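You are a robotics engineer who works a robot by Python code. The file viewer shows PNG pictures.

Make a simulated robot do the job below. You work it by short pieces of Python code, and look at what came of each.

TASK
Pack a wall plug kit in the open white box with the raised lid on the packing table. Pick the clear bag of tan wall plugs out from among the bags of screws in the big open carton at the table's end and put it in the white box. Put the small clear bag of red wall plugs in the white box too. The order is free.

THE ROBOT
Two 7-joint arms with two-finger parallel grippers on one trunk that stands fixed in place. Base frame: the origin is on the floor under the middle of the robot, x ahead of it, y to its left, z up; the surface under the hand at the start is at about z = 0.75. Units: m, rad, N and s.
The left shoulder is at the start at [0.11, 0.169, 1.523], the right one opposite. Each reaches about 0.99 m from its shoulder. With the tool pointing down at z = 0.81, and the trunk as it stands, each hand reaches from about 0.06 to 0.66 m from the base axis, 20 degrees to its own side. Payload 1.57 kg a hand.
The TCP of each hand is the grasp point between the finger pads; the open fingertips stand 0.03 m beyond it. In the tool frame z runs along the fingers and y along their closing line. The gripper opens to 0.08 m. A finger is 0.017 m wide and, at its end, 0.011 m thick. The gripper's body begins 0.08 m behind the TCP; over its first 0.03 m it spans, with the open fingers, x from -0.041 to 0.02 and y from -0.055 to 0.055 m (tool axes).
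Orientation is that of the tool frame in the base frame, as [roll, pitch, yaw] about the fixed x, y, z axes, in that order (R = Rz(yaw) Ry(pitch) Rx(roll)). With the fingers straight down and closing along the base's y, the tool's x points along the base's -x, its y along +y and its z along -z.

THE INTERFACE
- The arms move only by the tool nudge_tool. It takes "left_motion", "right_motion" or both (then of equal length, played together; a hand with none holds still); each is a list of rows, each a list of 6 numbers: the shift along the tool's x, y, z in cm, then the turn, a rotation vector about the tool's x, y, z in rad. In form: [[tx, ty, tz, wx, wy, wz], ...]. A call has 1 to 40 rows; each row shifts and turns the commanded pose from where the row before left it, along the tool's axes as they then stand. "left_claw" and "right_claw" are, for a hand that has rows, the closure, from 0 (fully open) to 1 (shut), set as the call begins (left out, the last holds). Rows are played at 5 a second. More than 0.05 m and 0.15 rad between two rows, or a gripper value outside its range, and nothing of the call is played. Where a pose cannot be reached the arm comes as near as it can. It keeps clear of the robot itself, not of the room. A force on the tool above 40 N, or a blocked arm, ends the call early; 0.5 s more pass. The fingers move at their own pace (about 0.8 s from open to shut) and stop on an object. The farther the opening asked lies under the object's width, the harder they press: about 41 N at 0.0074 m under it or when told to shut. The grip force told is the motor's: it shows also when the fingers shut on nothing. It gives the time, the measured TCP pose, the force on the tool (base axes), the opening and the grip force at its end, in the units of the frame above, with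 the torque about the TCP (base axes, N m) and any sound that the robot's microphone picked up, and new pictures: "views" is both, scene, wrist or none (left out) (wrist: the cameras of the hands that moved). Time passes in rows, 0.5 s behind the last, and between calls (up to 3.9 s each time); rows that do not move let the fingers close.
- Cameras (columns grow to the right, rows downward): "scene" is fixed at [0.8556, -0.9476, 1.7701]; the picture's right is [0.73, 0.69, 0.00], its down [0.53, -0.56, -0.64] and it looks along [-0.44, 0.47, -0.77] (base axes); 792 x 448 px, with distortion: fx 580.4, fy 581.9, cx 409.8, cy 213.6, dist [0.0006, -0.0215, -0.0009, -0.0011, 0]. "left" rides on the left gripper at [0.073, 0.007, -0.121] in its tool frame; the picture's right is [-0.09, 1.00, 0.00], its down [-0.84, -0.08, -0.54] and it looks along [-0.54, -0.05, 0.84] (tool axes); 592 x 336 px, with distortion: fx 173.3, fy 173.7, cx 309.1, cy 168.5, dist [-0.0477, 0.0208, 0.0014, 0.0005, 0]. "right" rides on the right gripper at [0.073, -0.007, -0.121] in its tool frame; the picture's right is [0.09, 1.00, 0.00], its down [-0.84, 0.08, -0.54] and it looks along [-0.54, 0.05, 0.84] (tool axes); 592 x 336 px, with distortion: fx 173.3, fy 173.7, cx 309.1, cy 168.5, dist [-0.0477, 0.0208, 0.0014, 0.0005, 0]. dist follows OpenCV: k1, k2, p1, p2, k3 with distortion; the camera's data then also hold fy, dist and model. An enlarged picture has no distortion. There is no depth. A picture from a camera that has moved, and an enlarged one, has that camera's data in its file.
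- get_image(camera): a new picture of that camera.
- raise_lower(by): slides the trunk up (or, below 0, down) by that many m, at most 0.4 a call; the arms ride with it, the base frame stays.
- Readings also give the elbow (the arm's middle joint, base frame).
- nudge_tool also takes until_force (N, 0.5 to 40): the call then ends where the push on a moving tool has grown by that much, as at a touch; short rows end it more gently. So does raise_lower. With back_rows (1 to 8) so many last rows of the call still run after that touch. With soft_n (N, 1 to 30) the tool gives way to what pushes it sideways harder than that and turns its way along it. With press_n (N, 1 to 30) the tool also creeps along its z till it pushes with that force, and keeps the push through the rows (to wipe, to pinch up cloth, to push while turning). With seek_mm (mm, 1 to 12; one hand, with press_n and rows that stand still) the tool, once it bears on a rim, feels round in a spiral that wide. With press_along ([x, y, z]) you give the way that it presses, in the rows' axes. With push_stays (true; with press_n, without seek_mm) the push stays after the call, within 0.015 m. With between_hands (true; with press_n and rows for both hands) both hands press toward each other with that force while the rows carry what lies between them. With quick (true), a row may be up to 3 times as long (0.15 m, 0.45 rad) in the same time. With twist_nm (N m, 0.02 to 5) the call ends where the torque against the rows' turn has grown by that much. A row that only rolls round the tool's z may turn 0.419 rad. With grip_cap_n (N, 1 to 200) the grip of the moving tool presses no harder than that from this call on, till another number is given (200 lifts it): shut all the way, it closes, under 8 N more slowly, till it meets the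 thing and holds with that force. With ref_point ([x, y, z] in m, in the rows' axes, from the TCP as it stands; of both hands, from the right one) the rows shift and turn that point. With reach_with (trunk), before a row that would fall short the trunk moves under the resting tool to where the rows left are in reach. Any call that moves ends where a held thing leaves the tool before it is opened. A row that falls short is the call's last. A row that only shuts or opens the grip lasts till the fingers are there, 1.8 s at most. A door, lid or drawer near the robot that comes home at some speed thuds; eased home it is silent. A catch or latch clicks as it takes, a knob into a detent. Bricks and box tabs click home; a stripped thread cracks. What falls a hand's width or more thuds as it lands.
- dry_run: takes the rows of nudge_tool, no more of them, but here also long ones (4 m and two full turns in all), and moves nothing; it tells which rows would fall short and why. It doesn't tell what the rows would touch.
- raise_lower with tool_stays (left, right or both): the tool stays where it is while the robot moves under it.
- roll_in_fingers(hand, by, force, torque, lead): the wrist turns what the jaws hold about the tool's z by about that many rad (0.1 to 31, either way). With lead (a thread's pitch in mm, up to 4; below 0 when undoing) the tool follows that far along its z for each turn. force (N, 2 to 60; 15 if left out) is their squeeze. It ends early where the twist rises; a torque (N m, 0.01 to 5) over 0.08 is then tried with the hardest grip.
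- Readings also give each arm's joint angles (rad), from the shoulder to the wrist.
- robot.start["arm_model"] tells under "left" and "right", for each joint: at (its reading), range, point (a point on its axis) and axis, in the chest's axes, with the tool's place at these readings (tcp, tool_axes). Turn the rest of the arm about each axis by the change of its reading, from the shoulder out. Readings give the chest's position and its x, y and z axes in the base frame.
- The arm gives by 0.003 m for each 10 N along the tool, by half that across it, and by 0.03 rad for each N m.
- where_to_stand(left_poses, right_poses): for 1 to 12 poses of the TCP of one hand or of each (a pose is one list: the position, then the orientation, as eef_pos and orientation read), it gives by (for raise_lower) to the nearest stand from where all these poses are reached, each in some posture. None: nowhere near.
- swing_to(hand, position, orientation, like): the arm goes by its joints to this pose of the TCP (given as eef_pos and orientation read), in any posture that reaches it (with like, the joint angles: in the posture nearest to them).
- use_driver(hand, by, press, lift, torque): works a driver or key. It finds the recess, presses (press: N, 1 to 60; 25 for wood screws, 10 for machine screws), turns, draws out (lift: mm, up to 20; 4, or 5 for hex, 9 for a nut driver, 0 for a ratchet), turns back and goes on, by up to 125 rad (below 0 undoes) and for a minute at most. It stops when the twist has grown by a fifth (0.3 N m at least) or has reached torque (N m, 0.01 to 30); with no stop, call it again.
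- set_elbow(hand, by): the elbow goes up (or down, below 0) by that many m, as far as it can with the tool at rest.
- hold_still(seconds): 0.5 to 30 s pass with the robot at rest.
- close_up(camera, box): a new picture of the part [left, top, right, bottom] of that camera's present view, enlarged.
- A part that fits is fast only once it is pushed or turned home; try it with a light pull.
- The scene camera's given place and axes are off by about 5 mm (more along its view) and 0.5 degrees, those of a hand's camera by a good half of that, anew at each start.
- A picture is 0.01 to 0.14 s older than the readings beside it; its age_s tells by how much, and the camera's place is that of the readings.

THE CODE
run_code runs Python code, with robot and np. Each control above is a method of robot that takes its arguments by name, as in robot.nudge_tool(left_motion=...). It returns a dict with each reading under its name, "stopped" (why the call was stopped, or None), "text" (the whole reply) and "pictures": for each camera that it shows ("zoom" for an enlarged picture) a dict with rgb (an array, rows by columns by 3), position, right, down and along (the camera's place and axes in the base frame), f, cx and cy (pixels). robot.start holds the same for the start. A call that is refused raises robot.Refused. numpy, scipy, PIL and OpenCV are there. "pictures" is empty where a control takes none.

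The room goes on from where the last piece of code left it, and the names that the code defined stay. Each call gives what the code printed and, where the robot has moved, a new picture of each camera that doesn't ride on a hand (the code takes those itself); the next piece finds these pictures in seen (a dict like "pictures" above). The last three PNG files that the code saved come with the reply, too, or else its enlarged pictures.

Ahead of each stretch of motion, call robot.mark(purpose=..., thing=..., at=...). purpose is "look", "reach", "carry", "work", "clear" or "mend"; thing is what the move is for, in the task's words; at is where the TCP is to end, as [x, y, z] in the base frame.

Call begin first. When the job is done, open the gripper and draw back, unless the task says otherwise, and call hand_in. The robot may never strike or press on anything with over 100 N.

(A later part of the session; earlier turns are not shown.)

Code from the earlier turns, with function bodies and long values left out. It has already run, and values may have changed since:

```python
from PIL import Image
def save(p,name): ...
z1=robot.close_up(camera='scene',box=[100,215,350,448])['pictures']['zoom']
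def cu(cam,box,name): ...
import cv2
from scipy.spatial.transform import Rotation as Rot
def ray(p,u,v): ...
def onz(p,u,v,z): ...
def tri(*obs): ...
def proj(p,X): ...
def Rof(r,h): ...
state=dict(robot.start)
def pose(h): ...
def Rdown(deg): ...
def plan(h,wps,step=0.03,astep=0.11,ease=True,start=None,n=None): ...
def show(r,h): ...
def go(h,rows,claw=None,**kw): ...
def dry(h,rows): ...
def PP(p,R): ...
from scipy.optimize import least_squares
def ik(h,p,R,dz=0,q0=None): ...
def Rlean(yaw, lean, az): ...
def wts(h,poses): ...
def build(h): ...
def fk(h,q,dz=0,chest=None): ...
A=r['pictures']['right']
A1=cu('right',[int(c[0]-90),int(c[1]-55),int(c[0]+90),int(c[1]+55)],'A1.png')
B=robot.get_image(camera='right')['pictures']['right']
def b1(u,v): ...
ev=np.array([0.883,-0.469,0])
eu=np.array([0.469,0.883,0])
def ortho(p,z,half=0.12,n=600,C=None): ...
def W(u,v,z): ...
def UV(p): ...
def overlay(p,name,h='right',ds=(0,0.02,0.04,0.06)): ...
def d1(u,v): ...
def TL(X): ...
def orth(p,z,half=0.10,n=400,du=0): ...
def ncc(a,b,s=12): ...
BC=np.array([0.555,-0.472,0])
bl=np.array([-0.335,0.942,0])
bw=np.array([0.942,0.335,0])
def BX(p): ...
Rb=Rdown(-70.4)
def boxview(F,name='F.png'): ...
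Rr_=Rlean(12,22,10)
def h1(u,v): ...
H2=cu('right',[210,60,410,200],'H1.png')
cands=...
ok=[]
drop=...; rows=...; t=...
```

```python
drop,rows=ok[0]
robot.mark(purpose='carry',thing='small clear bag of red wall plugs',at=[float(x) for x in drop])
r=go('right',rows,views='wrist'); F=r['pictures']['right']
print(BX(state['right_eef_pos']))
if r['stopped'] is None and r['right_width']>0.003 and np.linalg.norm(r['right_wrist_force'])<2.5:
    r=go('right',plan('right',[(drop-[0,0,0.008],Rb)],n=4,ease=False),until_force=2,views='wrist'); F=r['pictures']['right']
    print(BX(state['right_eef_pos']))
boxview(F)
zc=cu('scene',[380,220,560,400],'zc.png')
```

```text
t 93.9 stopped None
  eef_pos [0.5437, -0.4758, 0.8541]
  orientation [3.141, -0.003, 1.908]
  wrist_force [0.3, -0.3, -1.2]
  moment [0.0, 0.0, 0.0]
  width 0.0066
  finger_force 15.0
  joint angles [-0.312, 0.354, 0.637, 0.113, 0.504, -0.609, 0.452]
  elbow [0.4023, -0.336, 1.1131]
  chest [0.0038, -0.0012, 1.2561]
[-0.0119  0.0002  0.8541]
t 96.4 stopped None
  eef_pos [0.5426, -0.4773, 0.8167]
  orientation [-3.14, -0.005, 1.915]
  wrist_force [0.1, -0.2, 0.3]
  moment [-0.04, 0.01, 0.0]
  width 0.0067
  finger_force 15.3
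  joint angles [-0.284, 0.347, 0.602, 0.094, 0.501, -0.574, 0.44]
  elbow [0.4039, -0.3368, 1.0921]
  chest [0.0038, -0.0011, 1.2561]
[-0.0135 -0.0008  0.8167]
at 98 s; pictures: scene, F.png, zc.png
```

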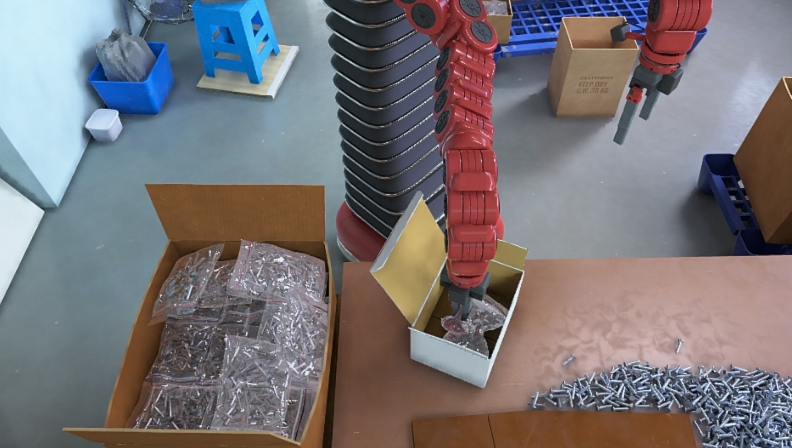

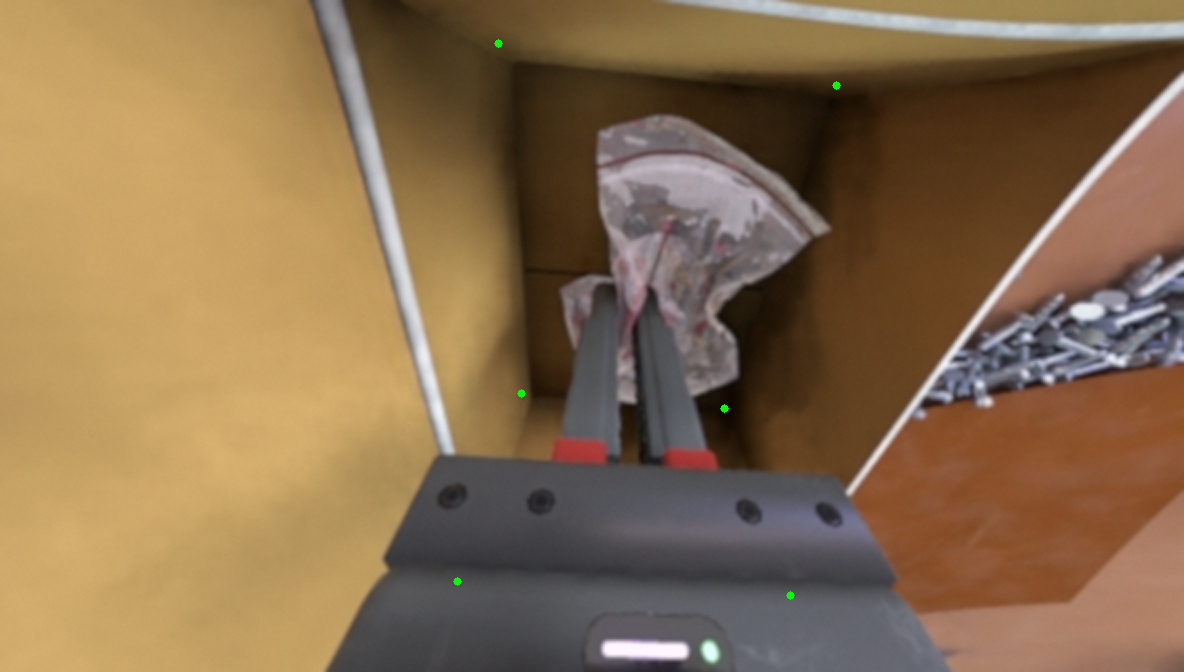

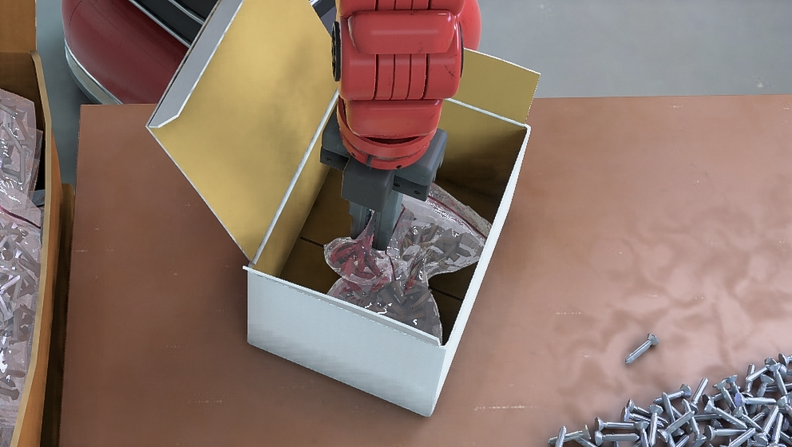

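```python
end=[0.61,-0.46,1.02]
robot.mark(purpose='clear',thing='small clear bag of red wall plugs',at=end)
r=go('right',[[0,0,0,0,0,0]],claw=0.25,views='wrist'); boxview(r['pictures']['right'])
wps=[(BC+0.0*bw-0.003*bl+[0,0,0.88],Rb),(BC+0.012*bw-0.004*bl+[0,0,0.945],Rb),(end,Rb)]
rows=plan('right',wps,step=0.022); t=dry('right',rows)['text']
zc=cu('scene',[380,220,560,400],'zc.png')
```

```text
t 98.8 stopped None
  eef_pos [0.5429, -0.4774, 0.8166]
  orientation [-3.139, -0.007, 1.915]
  wrist_force [0.7, 1.1, 0.8]
  moment [-0.07, 0.01, -0.03]
  width 0.0603
  finger_force 0.1
  joint angles [-0.278, 0.347, 0.599, 0.094, 0.496, -0.574, 0.442]
  elbow [0.4033, -0.3399, 1.0916]
  chest [0.0038, -0.0011, 1.2561]
every row is in reach
at 99 s; pictures: scene, F.png, zc.png
```

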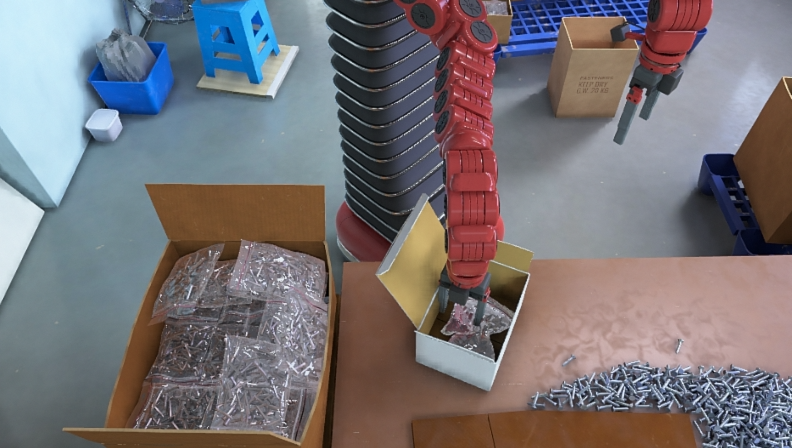

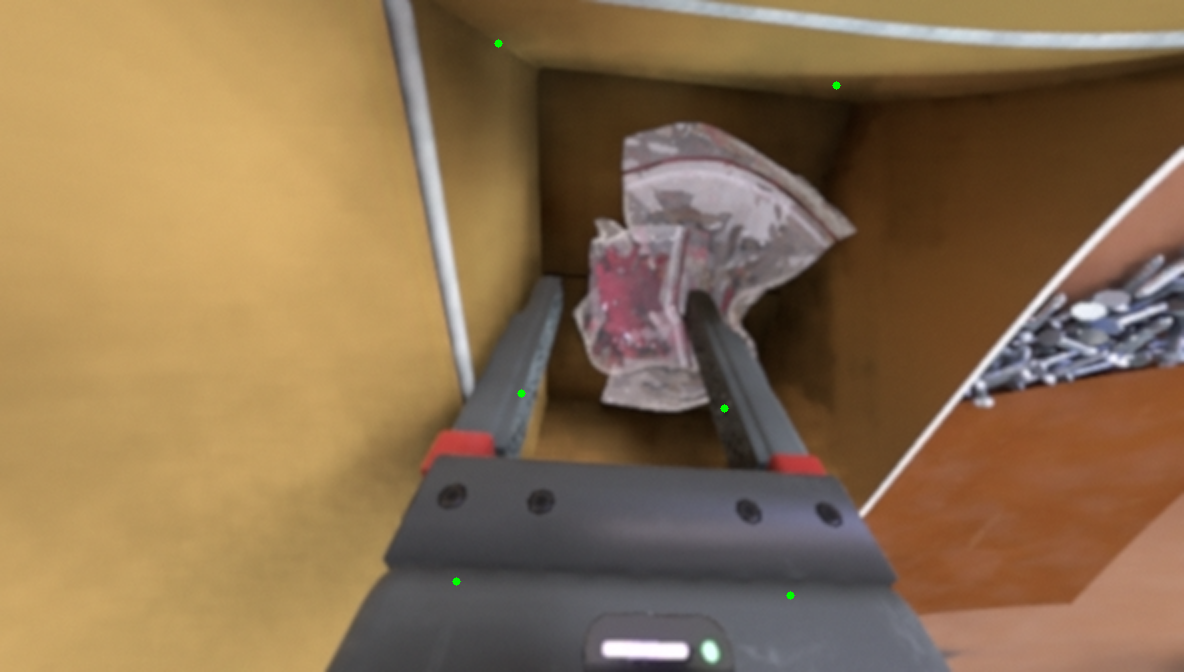

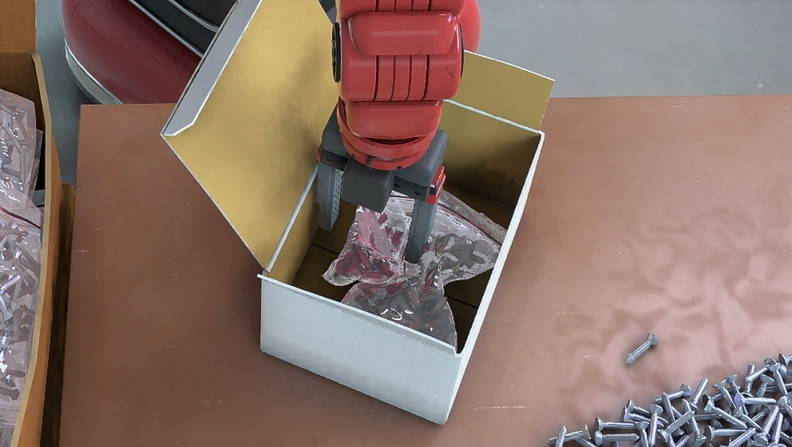

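```python
r=go('right',rows,views='wrist'); F=r['pictures']['right']
fin1=cu('right',[170,10,420,200],'fin1.png')
fin2=cu('scene',[355,180,555,400],'fin2.png')
fin3=cu('scene',[100,215,350,448],'fin3.png')
Image.fromarray(np.vstack([z1['rgb'],fin3['rgb']])).save('fin3.png')
```

```text
t 101.9 stopped None
  eef_pos [0.6078, -0.4573, 1.0212]
  orientation [-3.141, 0.007, 1.916]
  wrist_force [0.5, -0.6, -0.4]
  moment [0.0, -0.01, 0.02]
  width 0.0603
  finger_force 0.1
  joint angles [-0.155, 0.583, 0.445, 0.073, -0.152, -0.654, 0.44]
  elbow [0.4663, -0.3186, 1.2569]
  chest [0.0041, -0.001, 1.2559]
at 102 s; pictures: scene, fin1.png, fin2.png, fin3.png
```

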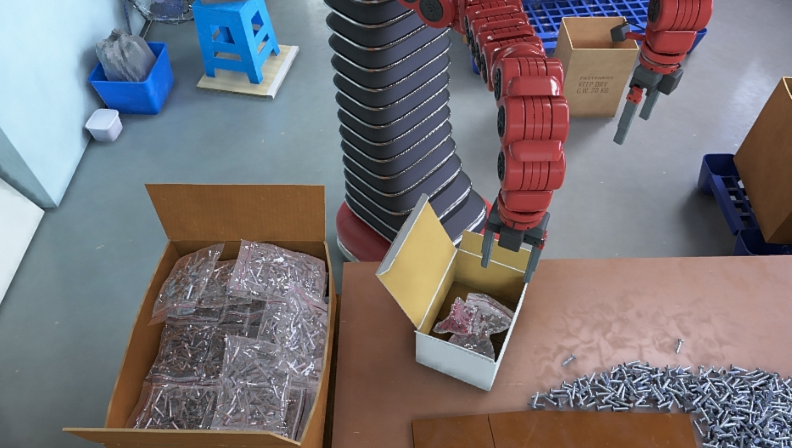

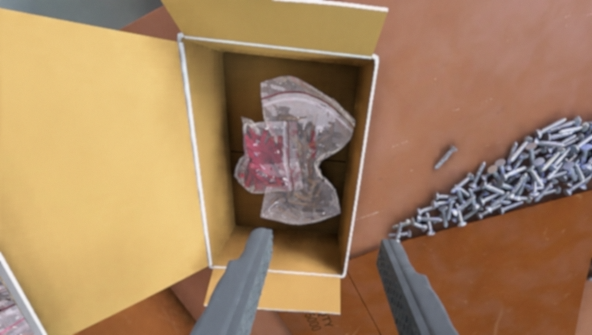

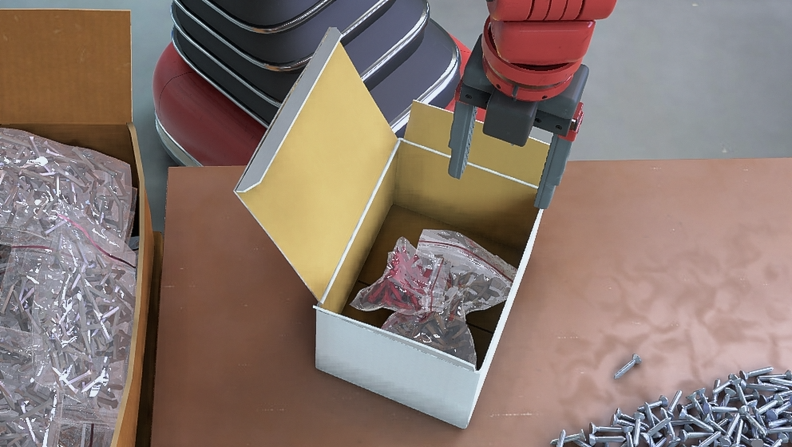

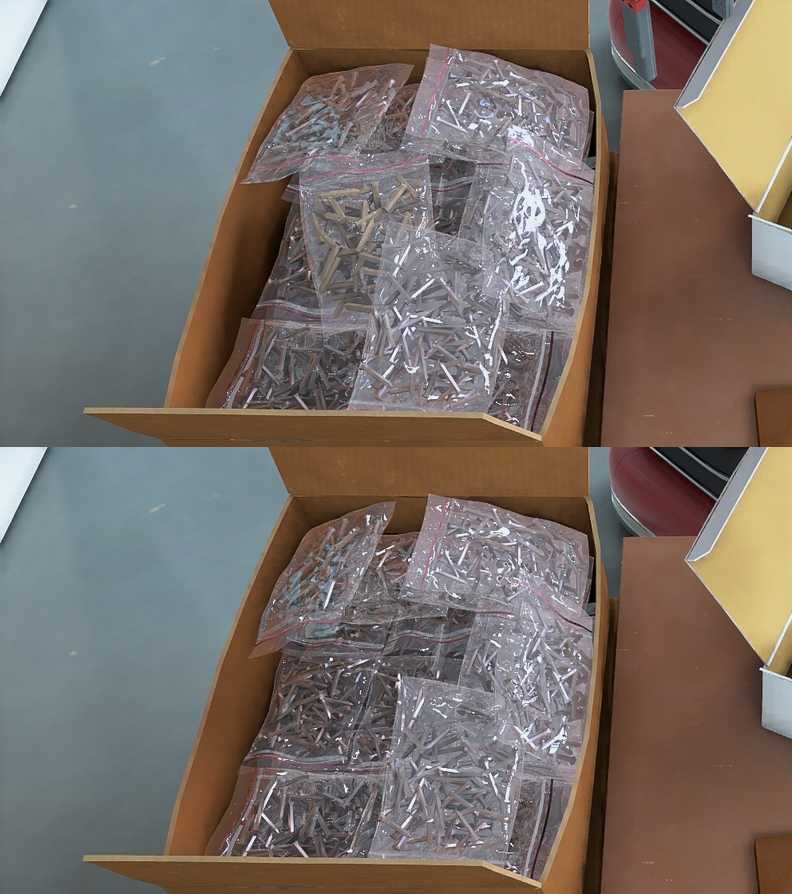

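```python
n1=cu('scene',[135,235,255,335],'n1.png')
# resample the start picture into the same view
def resample(src,dst):
    h,w=dst['rgb'].shape[:2]; U,V=np.meshgrid(np.arange(w),np.arange(h))
    return cv2.remap(src['rgb'],((U-dst['cx'])/dst['f']*src['f']+src['cx']).astype(np.float32),((V-dst['cy'])/dst['f']*src['f']+src['cy']).astype(np.float32),cv2.INTER_CUBIC)
Image.fromarray(resample(z1,n1)).save('n0.png')
Image.fromarray(np.vstack([cv2.resize(p['rgb'][0:100,230:430],None,fx=5,fy=5,interpolation=cv2.INTER_CUBIC) for p in (A,B)])).save('ab.png')
```

```text
at 102 s; pictures: n1.png, n0.png, ab.png
```

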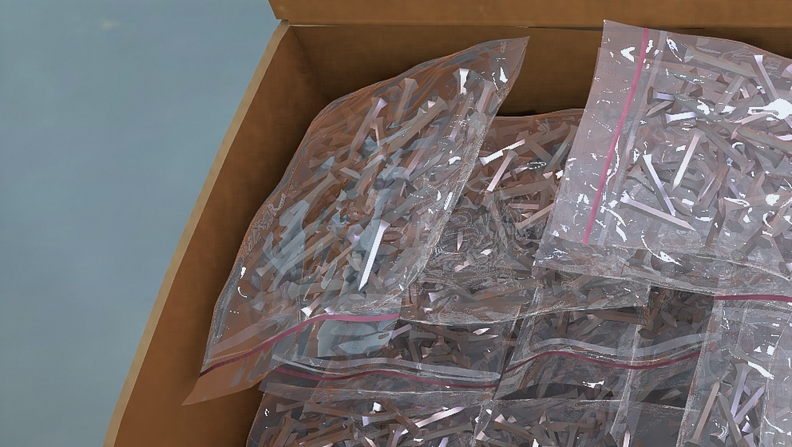

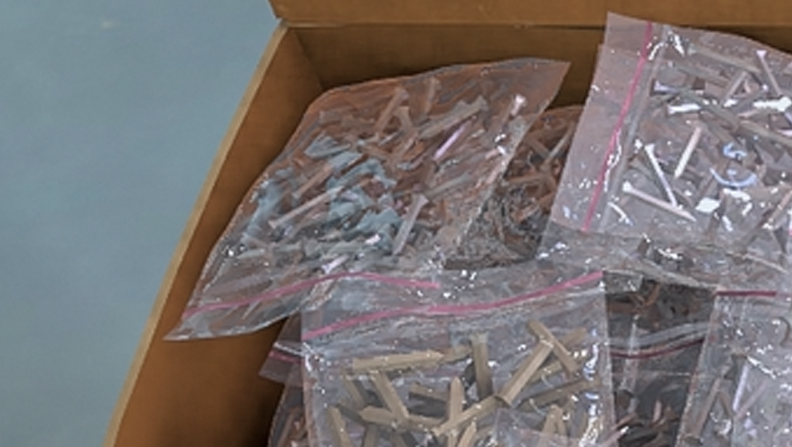

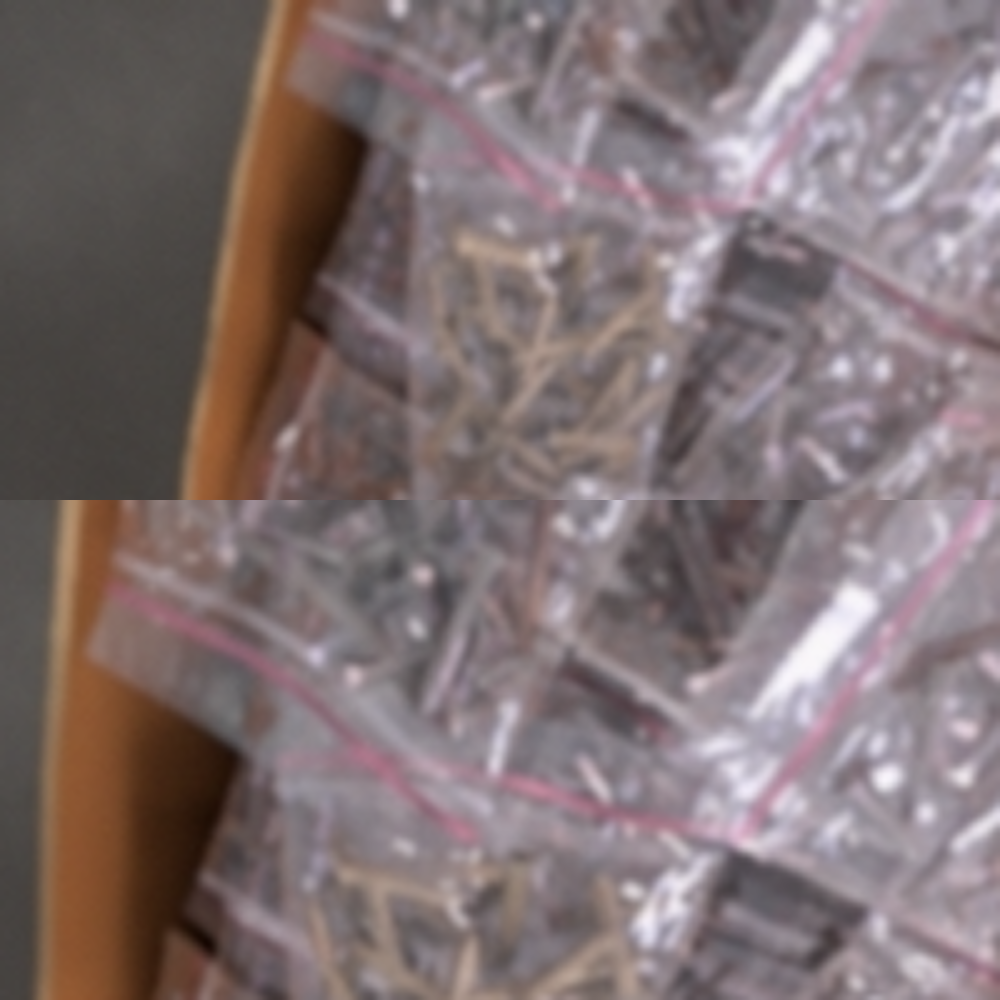

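```python
zl0,e=tri((n1,180,315),b1(276,36),(A,230+308/5,40/5)); zr0,e2=tri((n1,437,286),b1(582,249),(A1,300,57)); print(UV(zl0),e,UV(zr0),e2,np.linalg.norm(zl0-zr0))
o0=np.array([(180,315),(437,286),(570,62),(320,95)],float); o1=np.array([(200,373),(399,317),(528,37),(316,115)],float)
wd=np.linalg.norm(zl0-zr0)
for ln in (0.125,0.135,0.145):
    M=np.array([[-wd/2,ln/2,0],[wd/2,ln/2,0],[wd/2,-ln/2,0],[-wd/2,-ln/2,0]])@np.array([eu,ev,[0,0,1]])
    def P(x): return Rot.from_rotvec(x[:3]).apply(M)+x[3:]
    s0=least_squares(lambda x:np.r_[(proj(n1,P(x))-o0).ravel()/2500,(P(x)[0]-zl0),(P(x)[1]-zr0)],np.r_[0,0,0,W(-0.03,-0.12,0.94)])
    X0=np.array([ray(n1,*o)[0]+ray(n1,*o)[1]*np.linalg.norm(p-n1['position']) for o,p in zip(o0,P(s0.x))]); c=X0.mean(0)
    def P1(x): return Rot.from_rotvec(x[:3]).apply(X0-c)+c+x[3:]
    s1=least_squares(lambda x:np.r_[(proj(n1,P1(x))-o1).ravel()/2500,0.3*(x[3:]@n1['along'])],np.zeros(6))
    print(ln,s0.cost,[UV(x) for x in X0],'turn',np.degrees(np.linalg.norm(s1.x[:3])),np.degrees([s1.x[:3]@eu,s1.x[:3]@ev,s1.x[2]]),'shift',s1.x[3:],s1.cost)
```

```text
[-0.0965 -0.0798  0.9344] [0.001, 0.0017, 0.0007] [-0.0047 -0.049   0.9544] [0.0028, 0.0006, 0.0022] 0.09892255067069401
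0.125 6.488400054041453e-05 [array([-0.0973, -0.0804,  0.9348]), array([-0.0018, -0.0483,  0.9551]), array([ 0.0541, -0.1602,  0.9248]), array([-0.0477, -0.1924,  0.9047])] turn 19.223927856899806 [ 4.1009 18.6637  2.0691] shift [-0.0002 -0.0095 -0.0048] 4.797497234365657e-06
0.135 4.023037378288464e-05 [array([-0.0971, -0.0798,  0.9355]), array([-0.002 , -0.0491,  0.954 ]), array([ 0.0528, -0.1688,  0.9144]), array([-0.0497, -0.1992,  0.8965])] turn 19.064493449735533 [ 4.1723 18.3943  2.7517] shift [-0.0023 -0.009  -0.0073] 6.40032691570081e-06
0.145 3.320961008387081e-05 [array([-0.0968, -0.0792,  0.9363]), array([-0.0022, -0.0498,  0.9529]), array([ 0.0515, -0.1773,  0.904 ]), array([-0.0516, -0.2061,  0.8883])] turn 18.712030600281714 [ 4.1122 17.9218  3.4524] shift [-0.004  -0.0086 -0.0095] 1.227329304531113e-05
at 102 s; pictures: none, as the robot has not moved
```

Request:
hand_in()

```text
Handed in.
```

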